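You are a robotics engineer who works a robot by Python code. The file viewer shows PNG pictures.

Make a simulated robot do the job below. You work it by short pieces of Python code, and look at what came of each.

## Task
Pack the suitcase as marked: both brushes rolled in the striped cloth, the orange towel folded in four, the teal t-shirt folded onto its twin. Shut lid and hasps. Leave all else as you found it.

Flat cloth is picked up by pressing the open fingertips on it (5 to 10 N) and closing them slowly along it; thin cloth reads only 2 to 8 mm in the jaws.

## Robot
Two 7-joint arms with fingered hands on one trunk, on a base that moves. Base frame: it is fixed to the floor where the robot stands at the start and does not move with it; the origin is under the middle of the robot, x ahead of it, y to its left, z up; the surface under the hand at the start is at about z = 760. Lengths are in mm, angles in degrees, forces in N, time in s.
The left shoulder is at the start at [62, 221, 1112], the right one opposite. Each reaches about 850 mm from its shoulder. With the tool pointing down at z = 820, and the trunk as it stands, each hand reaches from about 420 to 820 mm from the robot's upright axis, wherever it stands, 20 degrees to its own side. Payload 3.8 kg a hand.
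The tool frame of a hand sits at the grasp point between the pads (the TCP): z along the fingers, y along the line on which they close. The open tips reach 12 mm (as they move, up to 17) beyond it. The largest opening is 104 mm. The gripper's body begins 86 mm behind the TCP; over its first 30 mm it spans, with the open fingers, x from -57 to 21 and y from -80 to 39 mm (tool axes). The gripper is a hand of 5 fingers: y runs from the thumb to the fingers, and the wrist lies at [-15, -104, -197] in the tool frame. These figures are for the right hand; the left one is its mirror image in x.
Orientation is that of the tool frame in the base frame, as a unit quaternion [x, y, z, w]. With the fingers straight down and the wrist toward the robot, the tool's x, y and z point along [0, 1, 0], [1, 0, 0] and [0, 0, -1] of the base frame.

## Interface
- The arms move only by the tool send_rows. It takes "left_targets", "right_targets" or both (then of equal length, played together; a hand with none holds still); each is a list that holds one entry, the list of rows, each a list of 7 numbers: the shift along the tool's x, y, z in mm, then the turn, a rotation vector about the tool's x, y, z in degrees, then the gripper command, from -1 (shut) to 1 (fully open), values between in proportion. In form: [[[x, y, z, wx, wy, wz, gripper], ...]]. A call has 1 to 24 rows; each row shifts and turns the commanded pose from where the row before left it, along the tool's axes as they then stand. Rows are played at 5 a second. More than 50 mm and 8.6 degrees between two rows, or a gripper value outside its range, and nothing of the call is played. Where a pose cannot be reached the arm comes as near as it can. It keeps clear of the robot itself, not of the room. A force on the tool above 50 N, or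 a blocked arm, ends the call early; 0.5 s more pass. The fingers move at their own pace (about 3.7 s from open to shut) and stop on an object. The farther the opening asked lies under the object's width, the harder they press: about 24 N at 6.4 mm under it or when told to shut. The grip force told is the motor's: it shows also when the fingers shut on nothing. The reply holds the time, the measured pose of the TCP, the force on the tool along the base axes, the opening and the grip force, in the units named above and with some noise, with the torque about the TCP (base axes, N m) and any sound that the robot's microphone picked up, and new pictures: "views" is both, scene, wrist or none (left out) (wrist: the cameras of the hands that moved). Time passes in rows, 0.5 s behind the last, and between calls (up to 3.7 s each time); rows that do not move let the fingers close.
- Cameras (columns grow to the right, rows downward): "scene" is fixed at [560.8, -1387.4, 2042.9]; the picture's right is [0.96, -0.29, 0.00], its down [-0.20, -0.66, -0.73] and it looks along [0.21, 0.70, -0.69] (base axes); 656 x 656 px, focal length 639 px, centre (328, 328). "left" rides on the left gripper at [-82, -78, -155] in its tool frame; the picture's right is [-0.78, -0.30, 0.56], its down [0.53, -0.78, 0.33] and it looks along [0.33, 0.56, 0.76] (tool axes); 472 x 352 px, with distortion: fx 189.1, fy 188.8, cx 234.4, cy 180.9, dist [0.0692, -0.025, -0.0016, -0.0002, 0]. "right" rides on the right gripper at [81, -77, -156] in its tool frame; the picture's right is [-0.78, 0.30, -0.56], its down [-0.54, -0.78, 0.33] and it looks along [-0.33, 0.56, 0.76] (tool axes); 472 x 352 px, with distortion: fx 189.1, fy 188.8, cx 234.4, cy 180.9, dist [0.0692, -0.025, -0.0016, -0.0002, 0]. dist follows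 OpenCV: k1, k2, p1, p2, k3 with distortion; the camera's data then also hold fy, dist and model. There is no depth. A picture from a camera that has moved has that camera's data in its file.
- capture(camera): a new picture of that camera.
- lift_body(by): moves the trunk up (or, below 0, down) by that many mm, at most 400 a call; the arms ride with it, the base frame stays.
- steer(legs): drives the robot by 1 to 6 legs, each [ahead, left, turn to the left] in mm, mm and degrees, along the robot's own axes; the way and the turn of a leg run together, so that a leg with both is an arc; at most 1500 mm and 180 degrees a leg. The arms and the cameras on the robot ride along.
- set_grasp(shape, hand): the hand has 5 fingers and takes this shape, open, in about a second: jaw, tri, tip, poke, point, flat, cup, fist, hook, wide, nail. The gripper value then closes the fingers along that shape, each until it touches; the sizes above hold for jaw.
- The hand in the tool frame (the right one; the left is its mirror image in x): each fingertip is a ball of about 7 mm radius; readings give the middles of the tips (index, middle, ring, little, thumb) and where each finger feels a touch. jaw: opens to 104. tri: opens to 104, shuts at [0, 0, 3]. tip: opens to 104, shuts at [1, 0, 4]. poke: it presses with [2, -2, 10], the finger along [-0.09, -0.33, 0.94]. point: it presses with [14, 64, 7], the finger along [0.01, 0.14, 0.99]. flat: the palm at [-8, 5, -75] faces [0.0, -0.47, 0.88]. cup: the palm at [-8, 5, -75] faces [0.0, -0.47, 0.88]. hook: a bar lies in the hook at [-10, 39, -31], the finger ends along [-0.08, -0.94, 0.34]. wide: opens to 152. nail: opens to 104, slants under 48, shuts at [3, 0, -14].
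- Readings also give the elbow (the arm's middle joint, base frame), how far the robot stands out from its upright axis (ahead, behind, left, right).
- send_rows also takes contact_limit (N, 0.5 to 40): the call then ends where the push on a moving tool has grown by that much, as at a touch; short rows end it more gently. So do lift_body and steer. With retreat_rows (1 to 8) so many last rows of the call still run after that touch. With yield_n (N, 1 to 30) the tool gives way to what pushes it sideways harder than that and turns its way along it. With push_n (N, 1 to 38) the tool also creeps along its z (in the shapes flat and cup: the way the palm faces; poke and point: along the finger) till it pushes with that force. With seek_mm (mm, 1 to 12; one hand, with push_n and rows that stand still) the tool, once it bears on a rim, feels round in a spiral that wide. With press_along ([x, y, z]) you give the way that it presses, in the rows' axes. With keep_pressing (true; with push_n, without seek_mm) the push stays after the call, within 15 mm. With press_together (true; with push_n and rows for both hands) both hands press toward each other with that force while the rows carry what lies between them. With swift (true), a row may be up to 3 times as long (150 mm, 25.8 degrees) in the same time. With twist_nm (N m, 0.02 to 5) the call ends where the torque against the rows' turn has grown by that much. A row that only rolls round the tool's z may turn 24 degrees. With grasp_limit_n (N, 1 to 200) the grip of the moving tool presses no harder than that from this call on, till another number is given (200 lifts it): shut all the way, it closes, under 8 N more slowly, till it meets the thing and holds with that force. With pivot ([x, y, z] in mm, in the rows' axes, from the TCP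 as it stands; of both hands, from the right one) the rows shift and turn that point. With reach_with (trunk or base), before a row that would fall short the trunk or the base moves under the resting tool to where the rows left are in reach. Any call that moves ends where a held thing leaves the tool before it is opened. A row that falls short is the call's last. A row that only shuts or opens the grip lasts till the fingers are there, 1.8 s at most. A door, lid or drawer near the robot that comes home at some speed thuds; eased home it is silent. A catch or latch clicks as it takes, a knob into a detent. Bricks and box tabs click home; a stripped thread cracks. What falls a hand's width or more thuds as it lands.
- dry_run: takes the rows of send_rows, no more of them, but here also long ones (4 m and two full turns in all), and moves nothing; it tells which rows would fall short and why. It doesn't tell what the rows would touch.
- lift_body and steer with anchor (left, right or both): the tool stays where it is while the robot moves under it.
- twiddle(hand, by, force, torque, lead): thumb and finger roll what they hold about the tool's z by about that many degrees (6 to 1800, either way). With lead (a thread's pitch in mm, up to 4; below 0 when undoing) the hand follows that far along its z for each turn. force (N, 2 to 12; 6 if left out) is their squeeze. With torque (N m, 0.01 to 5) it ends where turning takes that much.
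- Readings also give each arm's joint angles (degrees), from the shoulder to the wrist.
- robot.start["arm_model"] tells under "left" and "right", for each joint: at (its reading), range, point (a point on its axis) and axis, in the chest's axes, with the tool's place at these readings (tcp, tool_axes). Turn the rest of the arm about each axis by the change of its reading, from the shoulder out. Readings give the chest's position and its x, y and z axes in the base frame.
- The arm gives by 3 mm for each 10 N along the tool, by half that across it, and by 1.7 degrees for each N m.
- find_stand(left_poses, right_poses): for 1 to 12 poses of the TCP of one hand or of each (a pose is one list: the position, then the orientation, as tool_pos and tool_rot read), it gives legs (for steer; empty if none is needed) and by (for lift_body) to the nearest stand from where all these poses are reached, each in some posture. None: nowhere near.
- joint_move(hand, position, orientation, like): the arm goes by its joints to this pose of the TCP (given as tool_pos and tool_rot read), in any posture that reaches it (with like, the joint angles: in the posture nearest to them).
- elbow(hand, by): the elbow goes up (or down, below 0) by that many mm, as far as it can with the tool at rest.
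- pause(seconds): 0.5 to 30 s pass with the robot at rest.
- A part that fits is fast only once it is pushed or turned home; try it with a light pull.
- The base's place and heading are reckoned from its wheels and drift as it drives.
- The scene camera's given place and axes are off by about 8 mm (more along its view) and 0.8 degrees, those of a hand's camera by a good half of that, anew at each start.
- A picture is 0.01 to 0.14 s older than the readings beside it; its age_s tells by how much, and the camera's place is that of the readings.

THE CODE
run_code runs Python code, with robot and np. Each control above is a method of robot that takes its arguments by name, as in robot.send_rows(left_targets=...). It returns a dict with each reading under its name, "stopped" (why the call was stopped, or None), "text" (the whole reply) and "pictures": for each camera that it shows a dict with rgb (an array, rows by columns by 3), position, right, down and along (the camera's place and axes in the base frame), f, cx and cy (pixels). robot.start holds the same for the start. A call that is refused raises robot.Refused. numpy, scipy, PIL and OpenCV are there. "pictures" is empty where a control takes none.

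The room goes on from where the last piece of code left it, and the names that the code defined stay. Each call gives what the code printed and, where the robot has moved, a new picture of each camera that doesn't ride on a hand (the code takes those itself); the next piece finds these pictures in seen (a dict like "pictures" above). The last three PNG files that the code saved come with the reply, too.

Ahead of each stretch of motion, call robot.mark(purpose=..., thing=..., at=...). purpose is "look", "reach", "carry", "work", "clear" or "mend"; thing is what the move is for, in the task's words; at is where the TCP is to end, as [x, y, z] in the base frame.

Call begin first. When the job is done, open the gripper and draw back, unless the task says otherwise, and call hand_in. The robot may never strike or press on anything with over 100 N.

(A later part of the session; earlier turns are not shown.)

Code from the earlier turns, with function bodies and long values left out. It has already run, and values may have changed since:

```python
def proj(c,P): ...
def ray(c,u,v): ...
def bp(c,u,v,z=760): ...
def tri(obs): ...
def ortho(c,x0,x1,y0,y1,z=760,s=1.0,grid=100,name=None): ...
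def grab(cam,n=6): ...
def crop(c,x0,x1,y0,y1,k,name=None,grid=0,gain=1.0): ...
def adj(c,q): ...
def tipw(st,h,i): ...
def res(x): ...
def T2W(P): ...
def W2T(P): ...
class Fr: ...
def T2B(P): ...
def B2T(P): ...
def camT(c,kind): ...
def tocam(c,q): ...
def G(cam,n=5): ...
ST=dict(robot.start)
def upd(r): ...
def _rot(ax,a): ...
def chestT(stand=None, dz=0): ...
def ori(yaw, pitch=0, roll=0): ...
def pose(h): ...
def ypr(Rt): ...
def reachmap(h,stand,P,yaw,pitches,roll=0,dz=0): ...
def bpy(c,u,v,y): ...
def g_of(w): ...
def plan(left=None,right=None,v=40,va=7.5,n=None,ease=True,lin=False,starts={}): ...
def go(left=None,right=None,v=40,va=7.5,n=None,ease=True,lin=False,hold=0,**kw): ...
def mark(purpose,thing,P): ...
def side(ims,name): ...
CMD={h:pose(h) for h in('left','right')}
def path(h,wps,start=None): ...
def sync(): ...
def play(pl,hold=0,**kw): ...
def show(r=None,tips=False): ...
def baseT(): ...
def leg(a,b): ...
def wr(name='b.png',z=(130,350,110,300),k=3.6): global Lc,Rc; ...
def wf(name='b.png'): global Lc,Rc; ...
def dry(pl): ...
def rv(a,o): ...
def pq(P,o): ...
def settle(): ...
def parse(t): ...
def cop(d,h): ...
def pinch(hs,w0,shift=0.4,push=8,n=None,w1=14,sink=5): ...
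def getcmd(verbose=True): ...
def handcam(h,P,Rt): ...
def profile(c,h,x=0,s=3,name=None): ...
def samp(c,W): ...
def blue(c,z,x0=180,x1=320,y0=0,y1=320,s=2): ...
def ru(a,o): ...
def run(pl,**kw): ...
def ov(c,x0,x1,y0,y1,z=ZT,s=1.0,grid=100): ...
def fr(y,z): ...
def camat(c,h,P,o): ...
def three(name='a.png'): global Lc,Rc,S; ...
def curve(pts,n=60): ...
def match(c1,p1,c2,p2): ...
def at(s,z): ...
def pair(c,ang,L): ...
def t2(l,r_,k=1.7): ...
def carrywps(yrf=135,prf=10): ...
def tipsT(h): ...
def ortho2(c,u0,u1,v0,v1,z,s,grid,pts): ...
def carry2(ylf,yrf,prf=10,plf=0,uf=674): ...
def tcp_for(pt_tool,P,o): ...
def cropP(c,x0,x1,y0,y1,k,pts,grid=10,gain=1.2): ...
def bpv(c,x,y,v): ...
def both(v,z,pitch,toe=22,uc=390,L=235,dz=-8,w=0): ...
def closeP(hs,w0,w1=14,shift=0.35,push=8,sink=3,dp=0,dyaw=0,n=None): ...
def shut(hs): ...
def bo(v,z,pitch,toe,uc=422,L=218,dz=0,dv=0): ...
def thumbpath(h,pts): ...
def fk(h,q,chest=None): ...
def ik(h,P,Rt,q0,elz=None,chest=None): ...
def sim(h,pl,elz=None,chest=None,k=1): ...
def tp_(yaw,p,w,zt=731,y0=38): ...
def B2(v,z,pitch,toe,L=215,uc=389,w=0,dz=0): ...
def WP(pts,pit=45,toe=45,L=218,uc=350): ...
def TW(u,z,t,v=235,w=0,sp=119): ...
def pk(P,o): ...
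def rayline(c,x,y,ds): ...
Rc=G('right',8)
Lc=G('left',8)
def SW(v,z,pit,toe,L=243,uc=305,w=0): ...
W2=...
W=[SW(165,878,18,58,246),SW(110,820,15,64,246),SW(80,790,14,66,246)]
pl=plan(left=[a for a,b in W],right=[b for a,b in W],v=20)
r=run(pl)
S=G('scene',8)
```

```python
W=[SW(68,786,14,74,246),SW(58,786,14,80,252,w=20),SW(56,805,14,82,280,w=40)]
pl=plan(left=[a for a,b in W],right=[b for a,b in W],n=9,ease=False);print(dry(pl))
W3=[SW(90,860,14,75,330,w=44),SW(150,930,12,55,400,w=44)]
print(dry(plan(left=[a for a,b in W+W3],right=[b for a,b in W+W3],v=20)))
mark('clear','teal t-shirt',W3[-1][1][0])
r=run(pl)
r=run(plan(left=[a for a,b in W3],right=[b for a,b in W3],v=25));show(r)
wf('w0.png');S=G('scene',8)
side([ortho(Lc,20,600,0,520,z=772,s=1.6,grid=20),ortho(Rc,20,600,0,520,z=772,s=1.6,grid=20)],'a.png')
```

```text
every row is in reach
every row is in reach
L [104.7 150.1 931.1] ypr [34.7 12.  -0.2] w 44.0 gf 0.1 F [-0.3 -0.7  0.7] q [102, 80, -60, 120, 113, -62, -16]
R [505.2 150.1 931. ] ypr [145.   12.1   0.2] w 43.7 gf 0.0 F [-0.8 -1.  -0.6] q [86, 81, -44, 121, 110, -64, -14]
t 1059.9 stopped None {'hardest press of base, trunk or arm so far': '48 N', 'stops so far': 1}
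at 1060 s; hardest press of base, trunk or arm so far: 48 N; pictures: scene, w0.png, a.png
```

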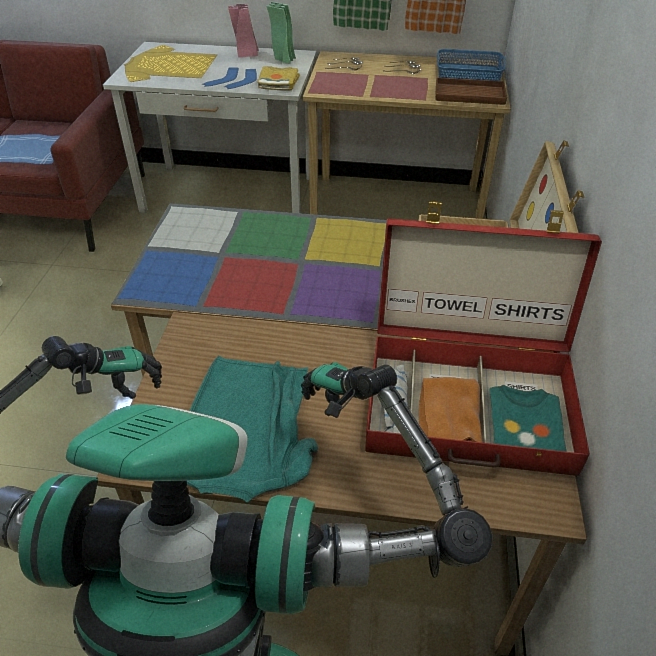

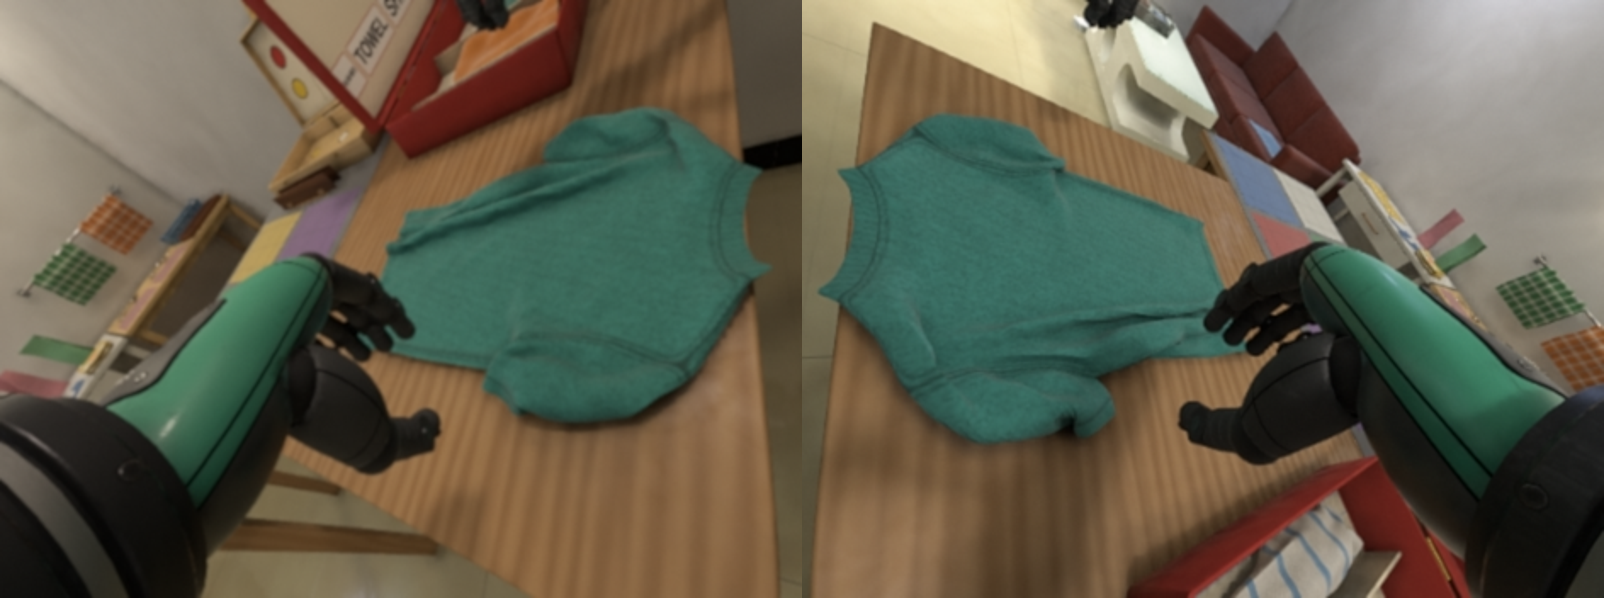

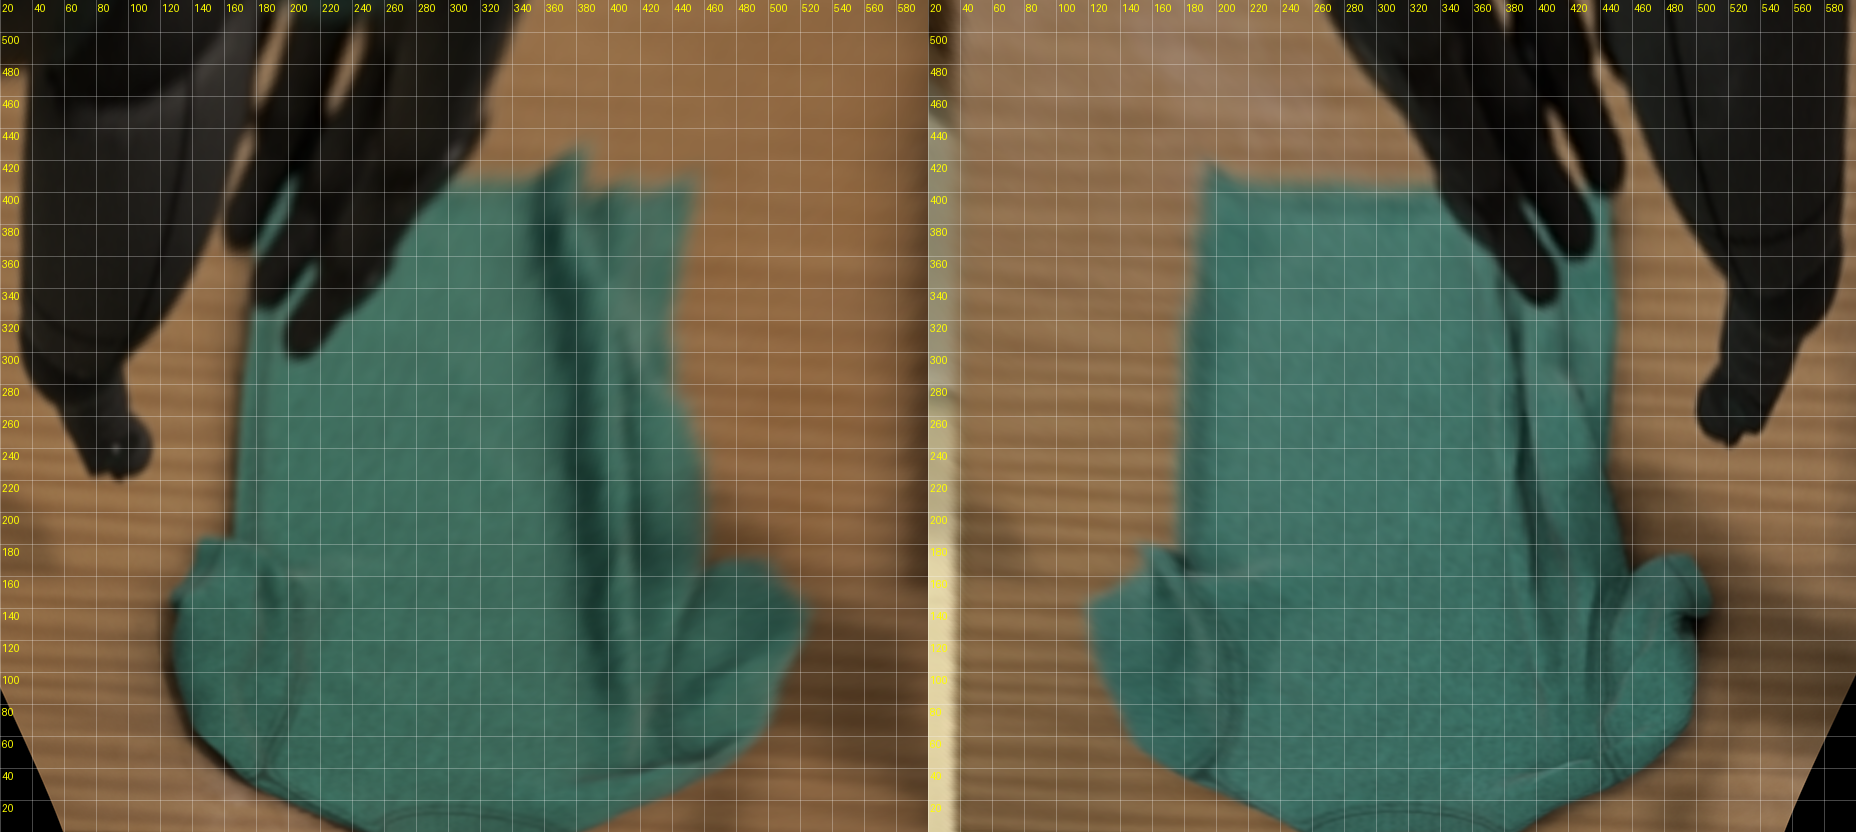

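```python
side([ortho(Lc,100,330,-40,260,z=772,s=3,grid=20),ortho(Rc,320,550,-40,260,z=772,s=3,grid=20)],'a.png')
crop(S,180,340,340,510,6,'b.png',grid=10,gain=1.6)
side([crop(Lc,260,430,170,270,5.4,gain=1.8),crop(Rc,40,280,160,280,4,gain=1.8)],'c.png')
```

```text
at 1060 s; hardest press of base, trunk or arm so far: 48 N; pictures: a.png, b.png, c.png
```

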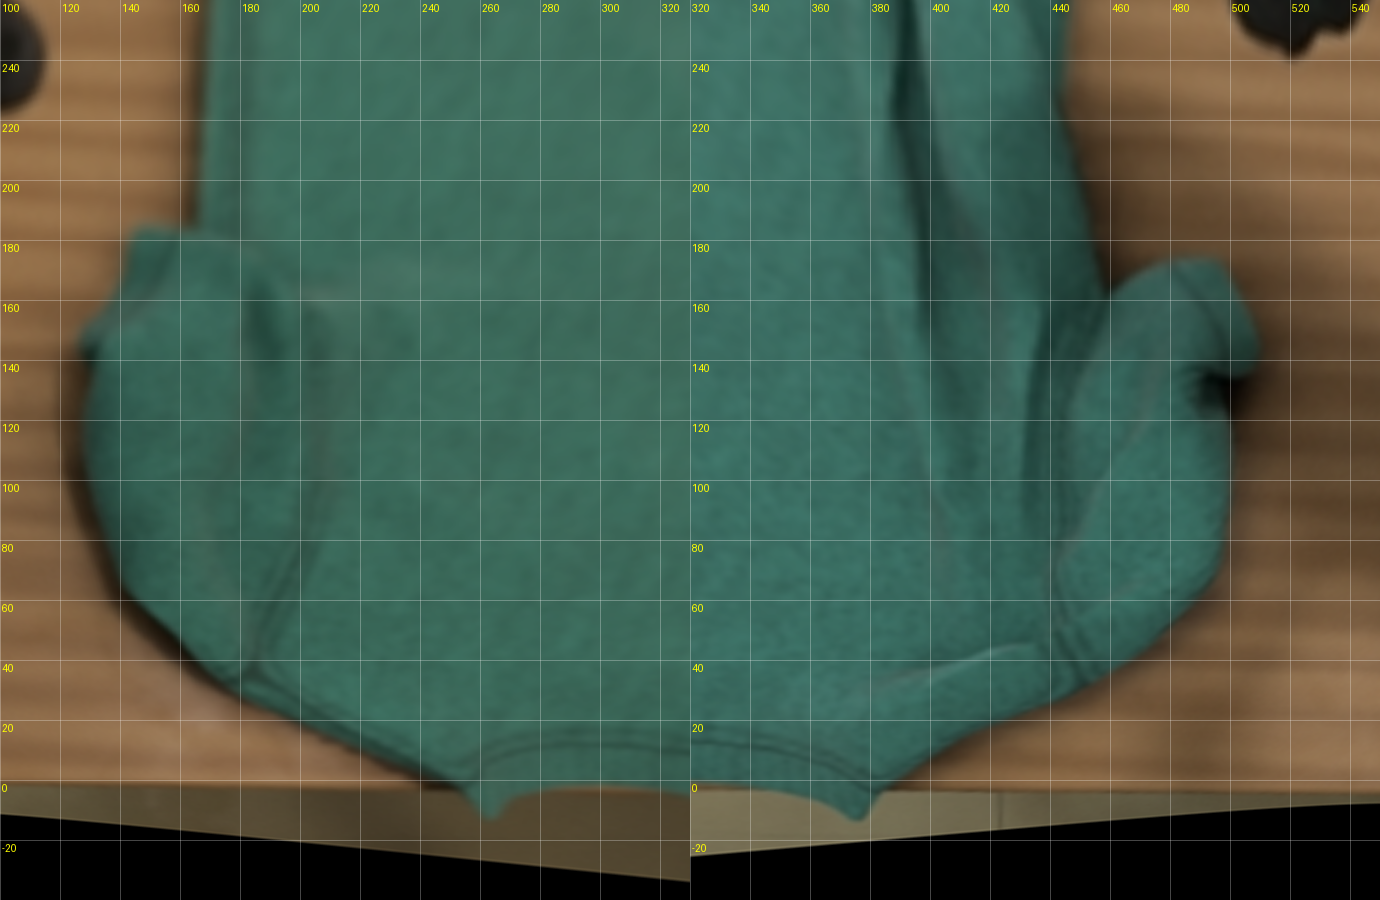

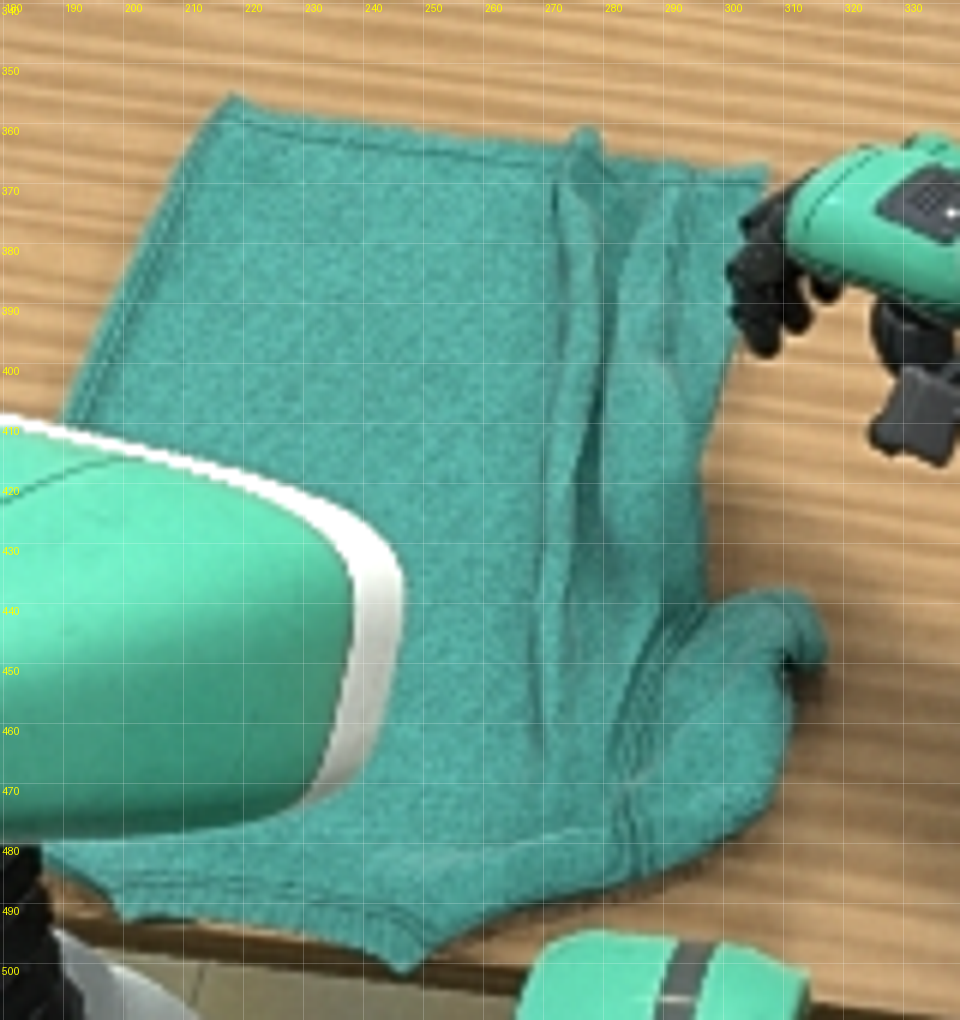

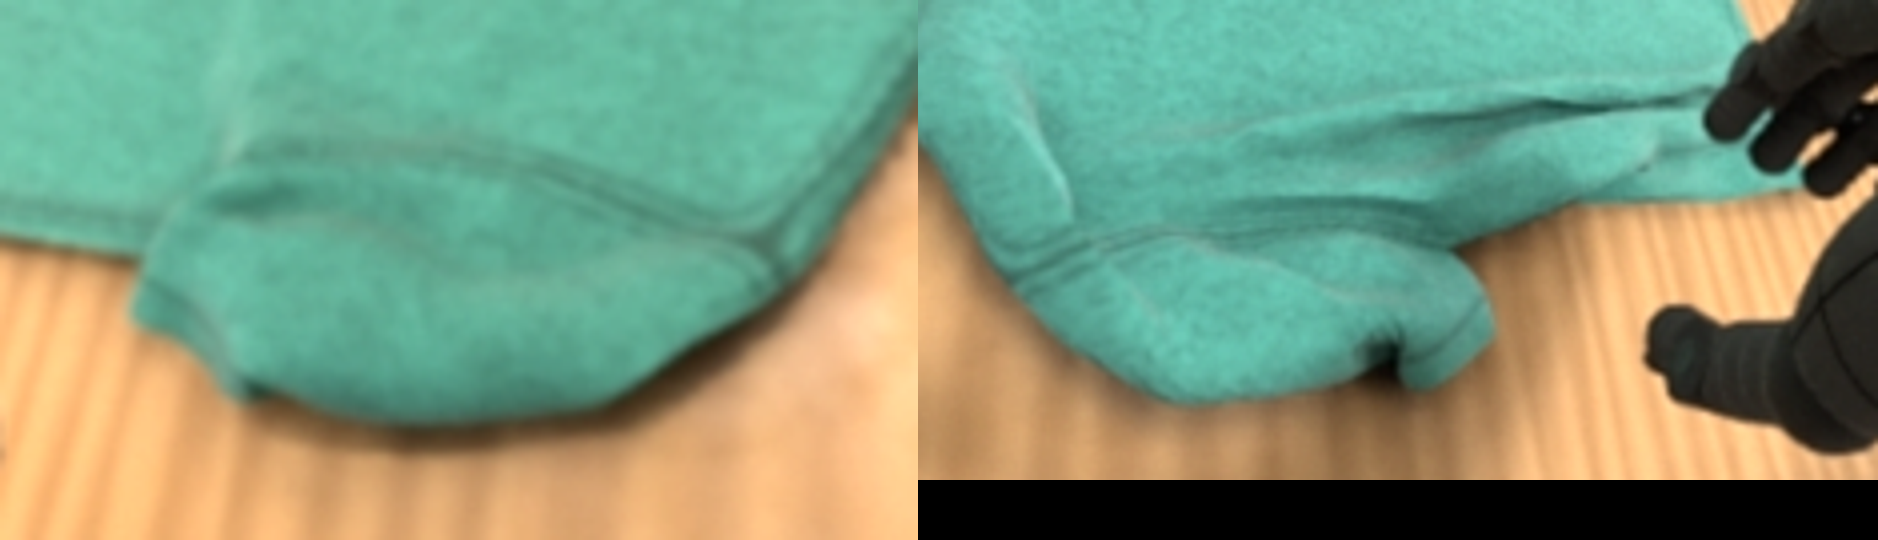

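```python
getcmd(False)
WL=[((140,300,900),(25,14,3),40),((185,385,825),(15,15,8),34)]
WR=[((330,125,900),(160,6,0),50),((150,100,845),(172,0,0),54)]
pl=plan(left=WL,right=WR,v=34);print(dry(pl))
mark('reach','teal t-shirt',(150,100,782))
r=run(pl);show(r);print(tipsT('left')[[0,1,4]],tipsT('right')[[0,1,4]])
Lc=G('left',8);Rc=G('right',8);S=G('scene',8)
side([crop(Lc,130,400,110,352,3.5,grid=10,gain=1.6),crop(Rc,70,340,110,352,3.5,grid=10,gain=1.6)],'a.png')
side([ortho(Lc,120,320,260,460,z=770,s=4,grid=20),ortho(Rc,80,280,0,200,z=778,s=4,grid=20)],'b.png')
```

```text
every row is in reach
L [186.  384.3 824.9] ypr [15.1 15.2  7.8] w 35.0 gf 0.0 F [-0.8 -0.9  0.3] q [99, 29, -66, 52, 113, -66, -66]
R [149.3 100.1 844.7] ypr [171.8  -0.1  -0.1] w 52.4 gf 0.1 F [-0.4 -0.7 -0.4] q [101, 14, -72, 102, 82, -70, 4]
t 1062.7 stopped None {'hardest press of base, trunk or arm so far': '48 N', 'stops so far': 1}
[[210.2 384.6 826.2]
 [206.9 400.3 829.1]
 [163.5 380.  815.6]] [[114.9  99.1 841.3]
 [117.5 115.9 840.7]
 [183.6  95.9 841.6]]
at 1063 s; hardest press of base, trunk or arm so far: 48 N; pictures: scene, a.png, b.png
```

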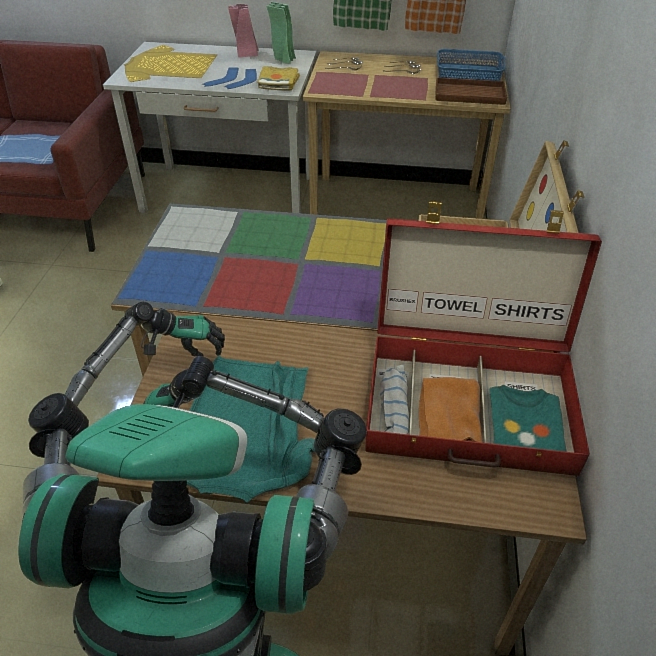

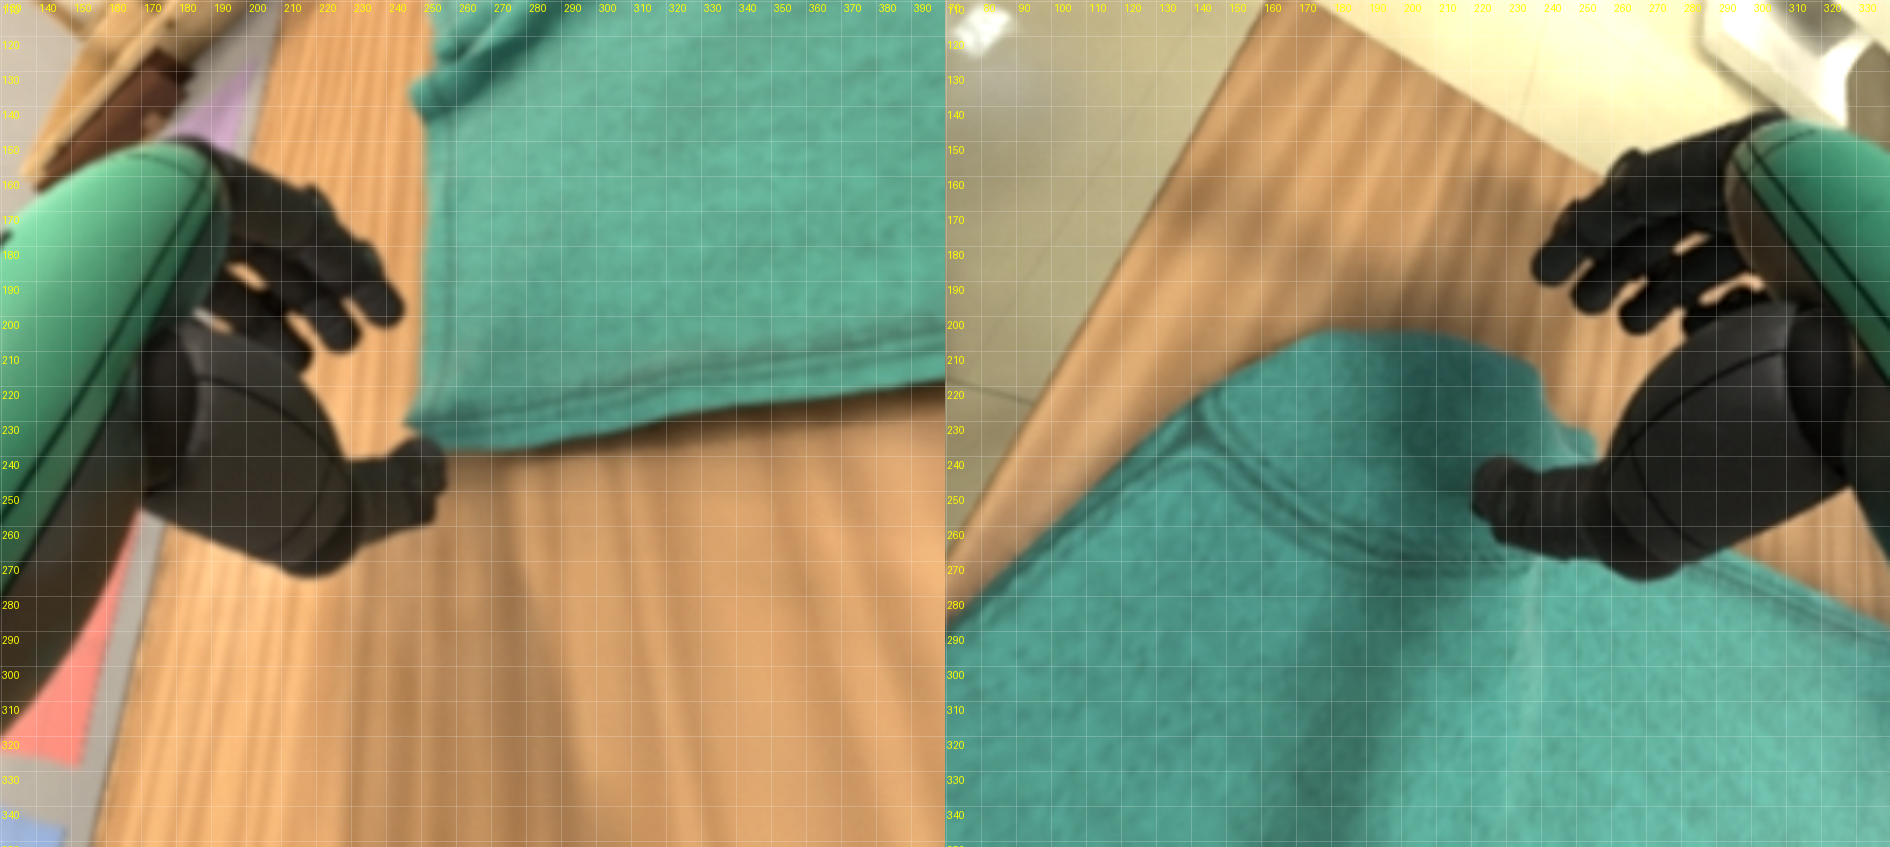

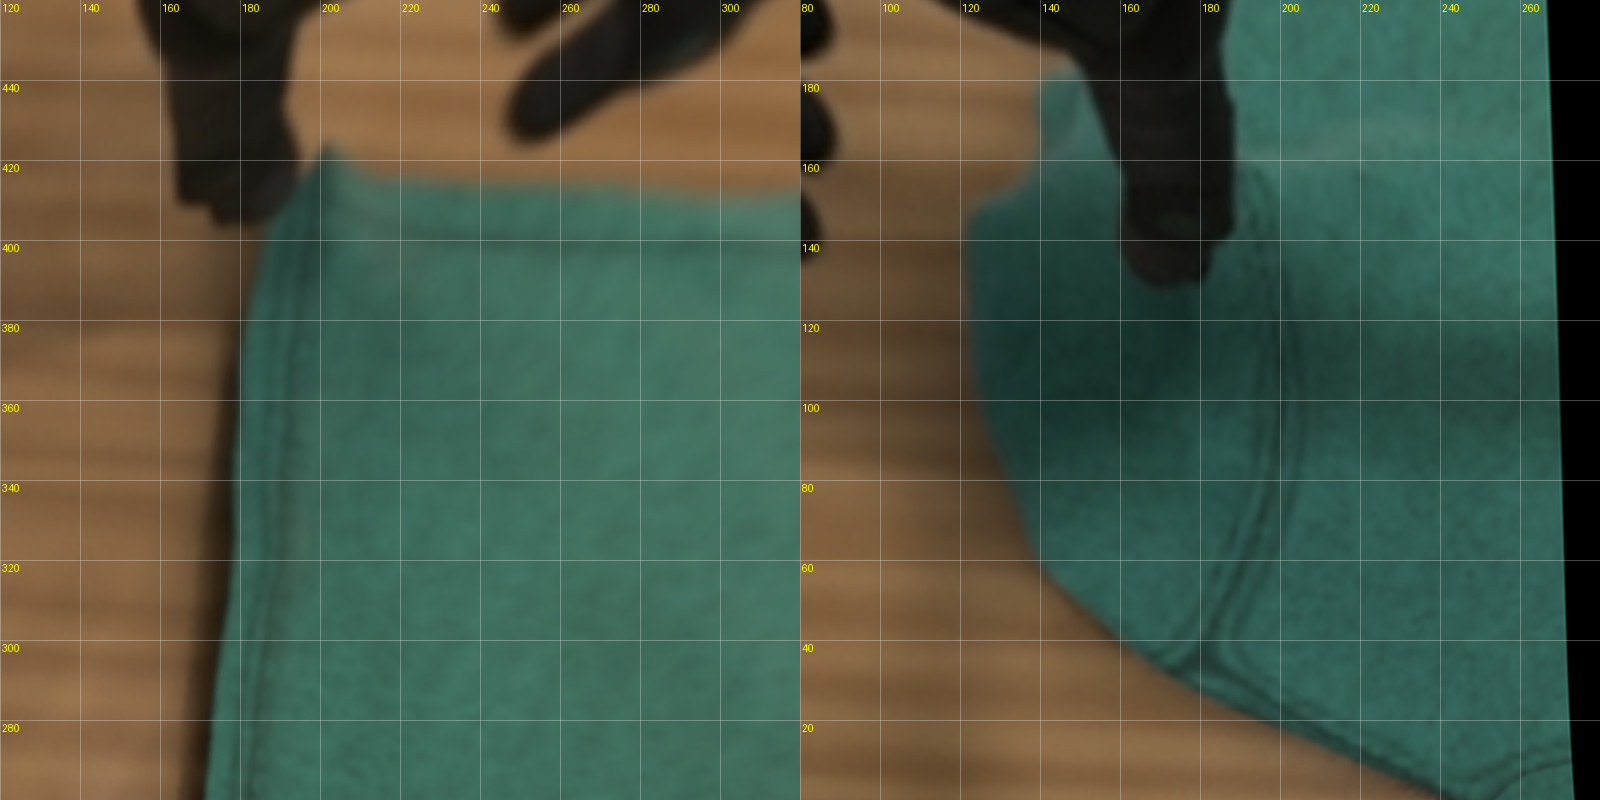

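```python
WL=[((190,387,800),(12,7,6),28),((192,388,782),(10,2,5),27)]
WR=[((146,98,810),(172,-2,0),50),((144,98,785),(172,-3,0),48)]
pl=plan(left=WL,right=WR,v=18);print(dry(pl))
r=run(pl)
r=go(left=[(None,None,27)],right=[(None,None,48)],n=6,push_n=4);show(r)
print([cop(ST,h) for h in('left','right')]);print(tipsT('left')[[0,1,4]],tipsT('right')[[0,1,4]])
Lc=G('left',8);Rc=G('right',8)
side([crop(Lc,170,330,140,300,5.6,grid=10,gain=1.7),crop(Rc,140,300,140,300,5.6,grid=10,gain=1.9)],'a.png')
```

```text
every row is in reach
L [192.4 387.9 776.6] ypr [10.   1.9  5.1] w 26.7 gf 0.0 F [-0.9  0.3  4.9] q [103, 16, -71, 33, 107, -74, -71]
R [143.5  97.7 776.9] ypr [171.8  -2.9   0.2] w 48.0 gf 0.0 F [-0.7 -0.1  4.4] q [96, 12, -78, 100, 76, -67, 4]
t 1065.7 stopped None {'left_mean force': [-0.76, -0.15, 1.64], 'left_touch': [None, None, None, None, [-3.0, -25.5, 13.0]], 'right_mean force': [-0.85, -0.01, 0.83], 'right_touch': [[9.6, 32.2, 12.3], [-10.5, 28.6, 12.1], None, None, None], 'hardest press of base, trunk or arm so far': '48 N', 'stops so far': 1}
[(array([ 0.9, -0.7, -4.9]), array([ 8.8, 25.8])), (array([ 0.2,  0.5, -4.4]), array([-17.6,  17.9]))]
[[213.  386.3 773. ]
 [211.4 402.4 775.1]
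 [171.6 385.4 772.9]] [[112.9  96.1 771.2]
 [114.6 113.7 771.5]
 [174.6  92.6 775.7]]
at 1066 s; hardest press of base, trunk or arm so far: 48 N; pictures: scene, a.png
```

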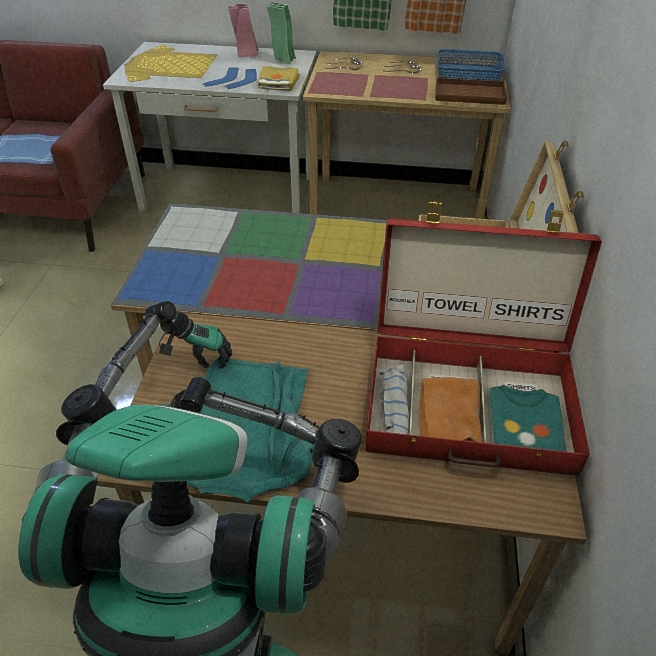

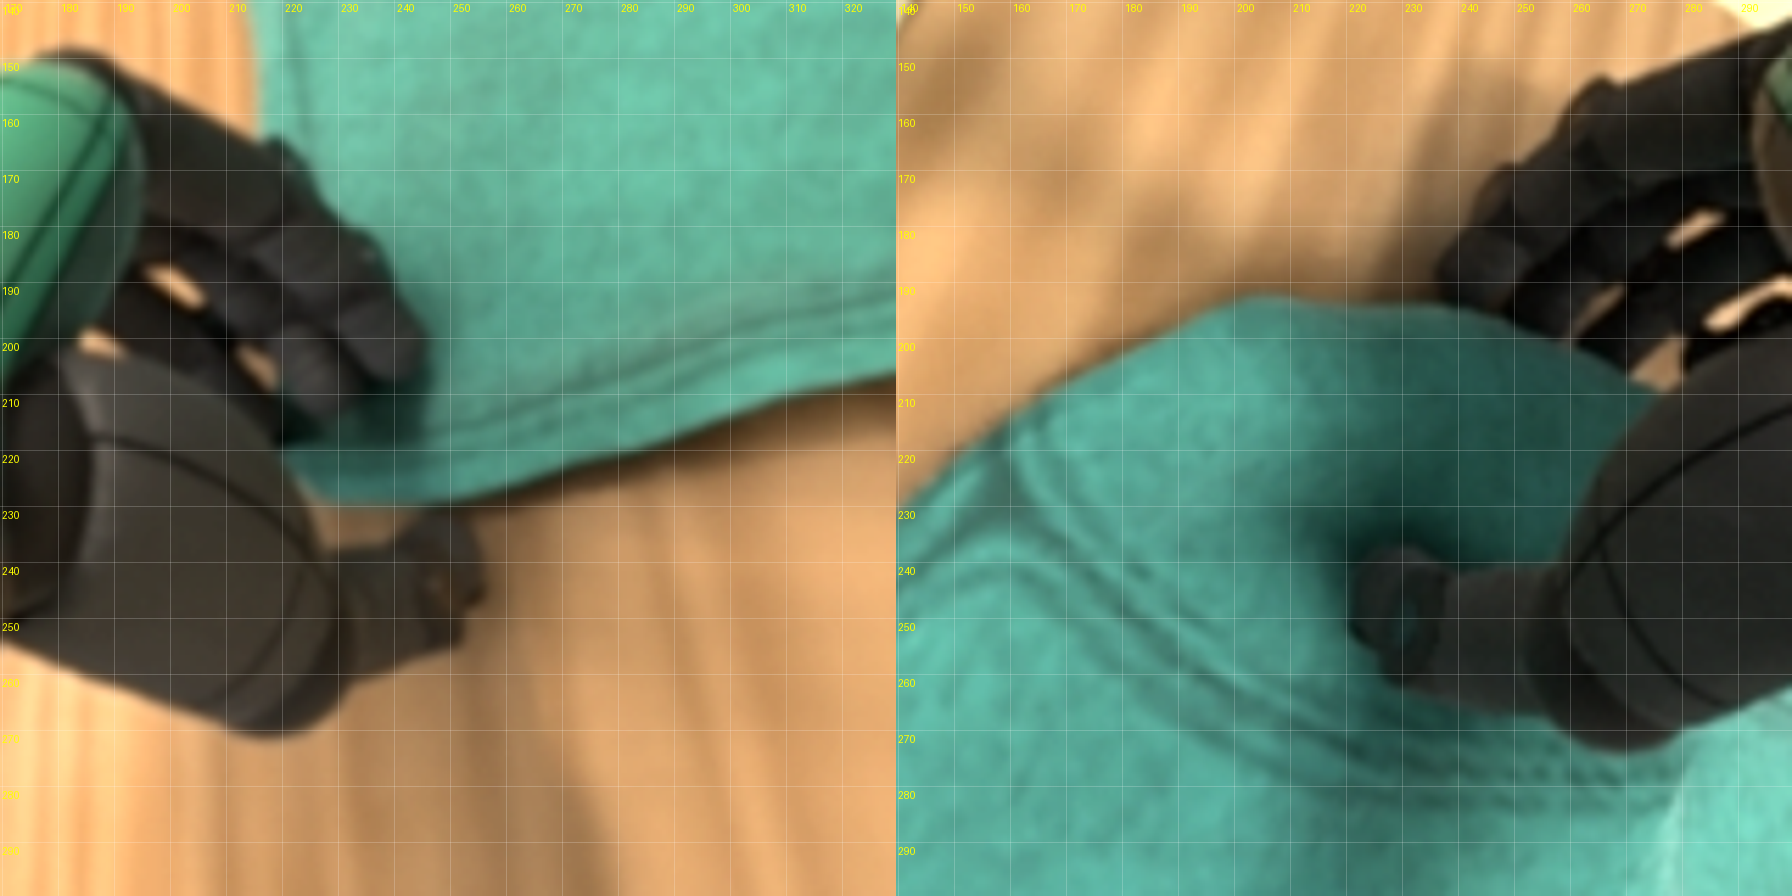

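```python
mark('work','teal t-shirt',(160,96,800))
PL=CMD['left'][0];PR=CMD['right'][0]
r=go(left=[(PL+[6,1,-1],(10,4,5),6)],right=[(PR+[13,-2,-1],(172,-3,0),12)],n=9,ease=False,push_n=3.5);show(r)
r=go(left=[(None,None,0)],right=[(None,None,0)],n=1,hold=2);show(r)
getcmd()
r=run(plan(left=[((203,389,803),(8,0,6),0)],right=[((165,97,815),(173,0,0),0)],n=4));show(r)
Lc=G('left',8);Rc=G('right',8)
side([crop(Lc,130,400,110,352,3.5,grid=10,gain=1.6),crop(Rc,70,340,110,352,3.5,grid=10,gain=1.6)],'a.png')
```

```text
L [198.6 388.6 776.6] ypr [10.2  4.1  4.9] w 6.5 gf 9.6 F [-1.5 -0.7  3.4] q [102, 16, -70, 33, 107, -73, -72]
R [157.2  94.6 775.1] ypr [172.   -3.    0.1] w 13.3 gf 16.1 F [-1.8 -1.1  4.6] q [95, 15, -77, 103, 76, -67, 4]
t 1068.0 stopped None {'right_touch': [[8.8, 13.0, 11.1], None, None, None, None], 'hardest press of base, trunk or arm so far': '48 N', 'stops so far': 1}
L [199.4 389.1 776.9] ypr [10.2  4.1  4.9] w 1.6 gf 23.8 F [-0.3  0.2  4.4] q [102, 16, -70, 33, 107, -73, -72]
R [157.4  95.9 775.9] ypr [171.7  -2.9   0.2] w 7.4 gf 23.6 F [-1.4  0.8  5.4] q [95, 15, -77, 103, 76, -67, 4]
t 1069.2 stopped None {'left_mean force': [-0.79, 0.08, 4.36], 'right_mean force': [-1.27, 0.67, 4.95], 'right_touch': [[6.6, 13.6, 12.2], None, None, None, None], 'hardest press of base, trunk or arm so far': '48 N', 'stops so far': 1}
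left cmd [199.1 389.3 774. ] [10.   4.1  4.9] tracked [198.6 388.6 776.6] meas [199.4 389.1 776.9]
right cmd [157.9  95.9 772.6] [172.1  -3.1  -0.1] tracked [157.2  94.6 775.1] meas [157.4  95.9 775.9]
L [203.3 389.  803.2] ypr [7.9 0.1 6.2] w 0.9 gf 24.1 F [-0.6 -0.6 -0.1] q [106, 14, -71, 32, 105, -76, -71]
R [164.9  97.1 815. ] ypr [173.1  -0.3   0. ] w 7.4 gf 23.7 F [-0.6 -0.5 -0.9] q [97, 17, -73, 105, 80, -69, 2]
t 1070.4 stopped None {'hardest press of base, trunk or arm so far': '48 N', 'stops so far': 1}
at 1070 s; hardest press of base, trunk or arm so far: 48 N; pictures: scene, a.png
```

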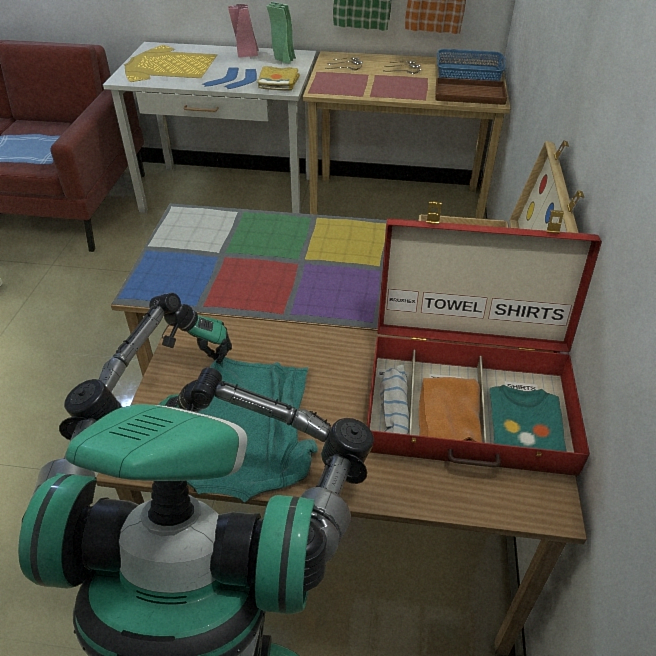

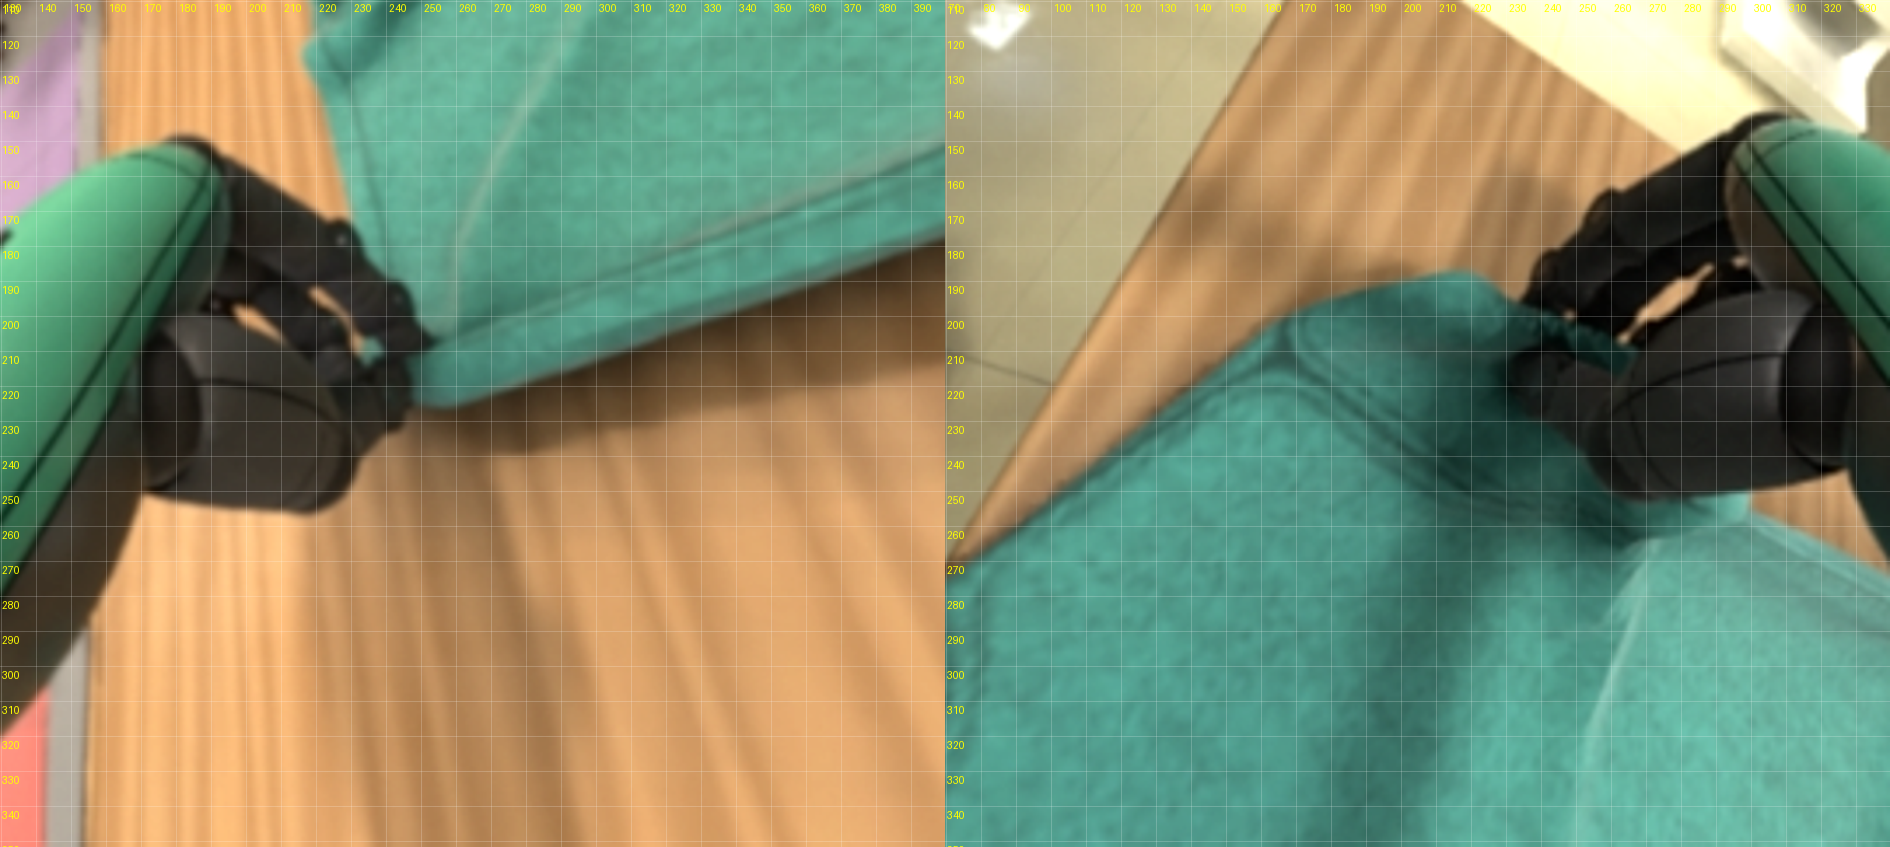

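```python
WL=[((230,388,822),(6,-8,8),0),((266,387,816),(4,-18,9),0),((294,386,793),(3,-24,10),0)]
WR=[((205,96,842),(175,8,0),0),((252,96,836),(177,18,0),0),((292,96,802),(178,26,0),0)]
pl=plan(left=WL,right=WR,v=13);print(dry(pl))
mark('work','teal t-shirt',(292,96,802))
r=run(pl);show(r)
wf('w0.png');S=G('scene',8);crop(S,180,340,340,510,5,'b.png',grid=10,gain=1.6)
```

```text
left hand would fall short: row 8, 10, 12 (row 8: the arm is stretched; short by 7.0 mm and 2.0 degrees; the last pose is in reach with the trunk moved by -50.0 mm; with reach_with the robot looks for a place from which the rows are in reach)
NOT RUN: left hand would fall short: row 8, 10, 12 (row 8: the arm is stretched; short by 7.0 mm and 2.0 degrees; the last pose is in reach with the trunk moved by -50.0 mm; with reach_with the robot looks for a place from which the rows are in reach)
Traceback (most recent call last):
  File "code352", line 5, in <module>
    r=run(pl);show(r)
  File "code61", line 4, in run
    if 'short' in t or 'would' in t: print('NOT RUN:',t);raise RuntimeError('reach')
                                                         ^^^^^^^^^^^^^^^^^^^^^^^^^^^
RuntimeError: reach
at 1070 s; hardest press of base, trunk or arm so far: 48 N; pictures: scene
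```

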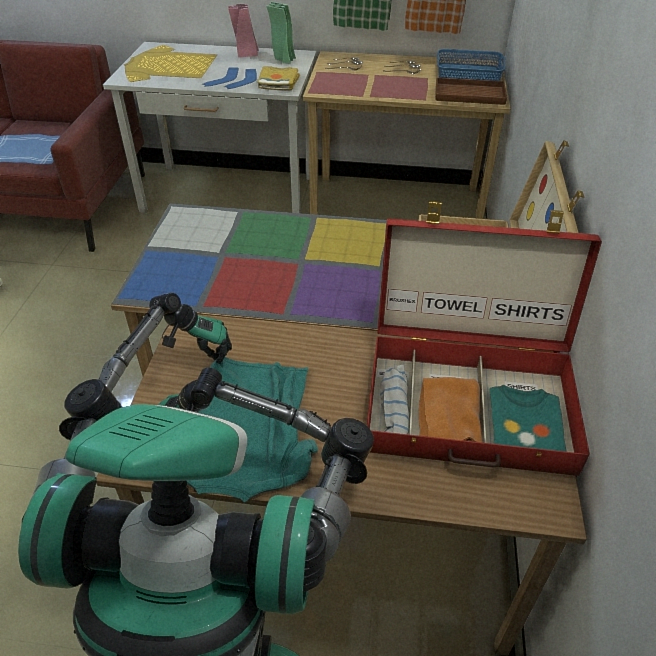

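```python
WL=[((230,388,822),(8,-6,11),0),((266,387,816),(8,-14,16),0),((294,386,793),(8,-20,20),0)]
pl=plan(left=WL,right=WR,v=13);print(dry(pl))
mark('work','teal t-shirt',(292,96,802))
r=run(pl);show(r)
wf('w0.png');S=G('scene',8);crop(S,180,340,340,510,5,'b.png',grid=10,gain=1.6)
```

```text
every row is in reach
L [294.4 385.5 792.7] ypr [  8.  -20.1  19.7] w 0.0 gf 24.1 F [-0.9 -0.9 -0.2] q [111, 5, -87, 45, 86, -67, -45]
R [292.3  95.8 802. ] ypr [178.2  25.8  -0.1] w 7.1 gf 24.4 F [-1.1 -0.3 -0.6] q [70, 52, -55, 122, 103, -48, -37]
t 1073.5 stopped None {'hardest press of base, trunk or arm so far': '48 N', 'stops so far': 1}
at 1074 s; hardest press of base, trunk or arm so far: 48 N; pictures: scene, w0.png, b.png
```

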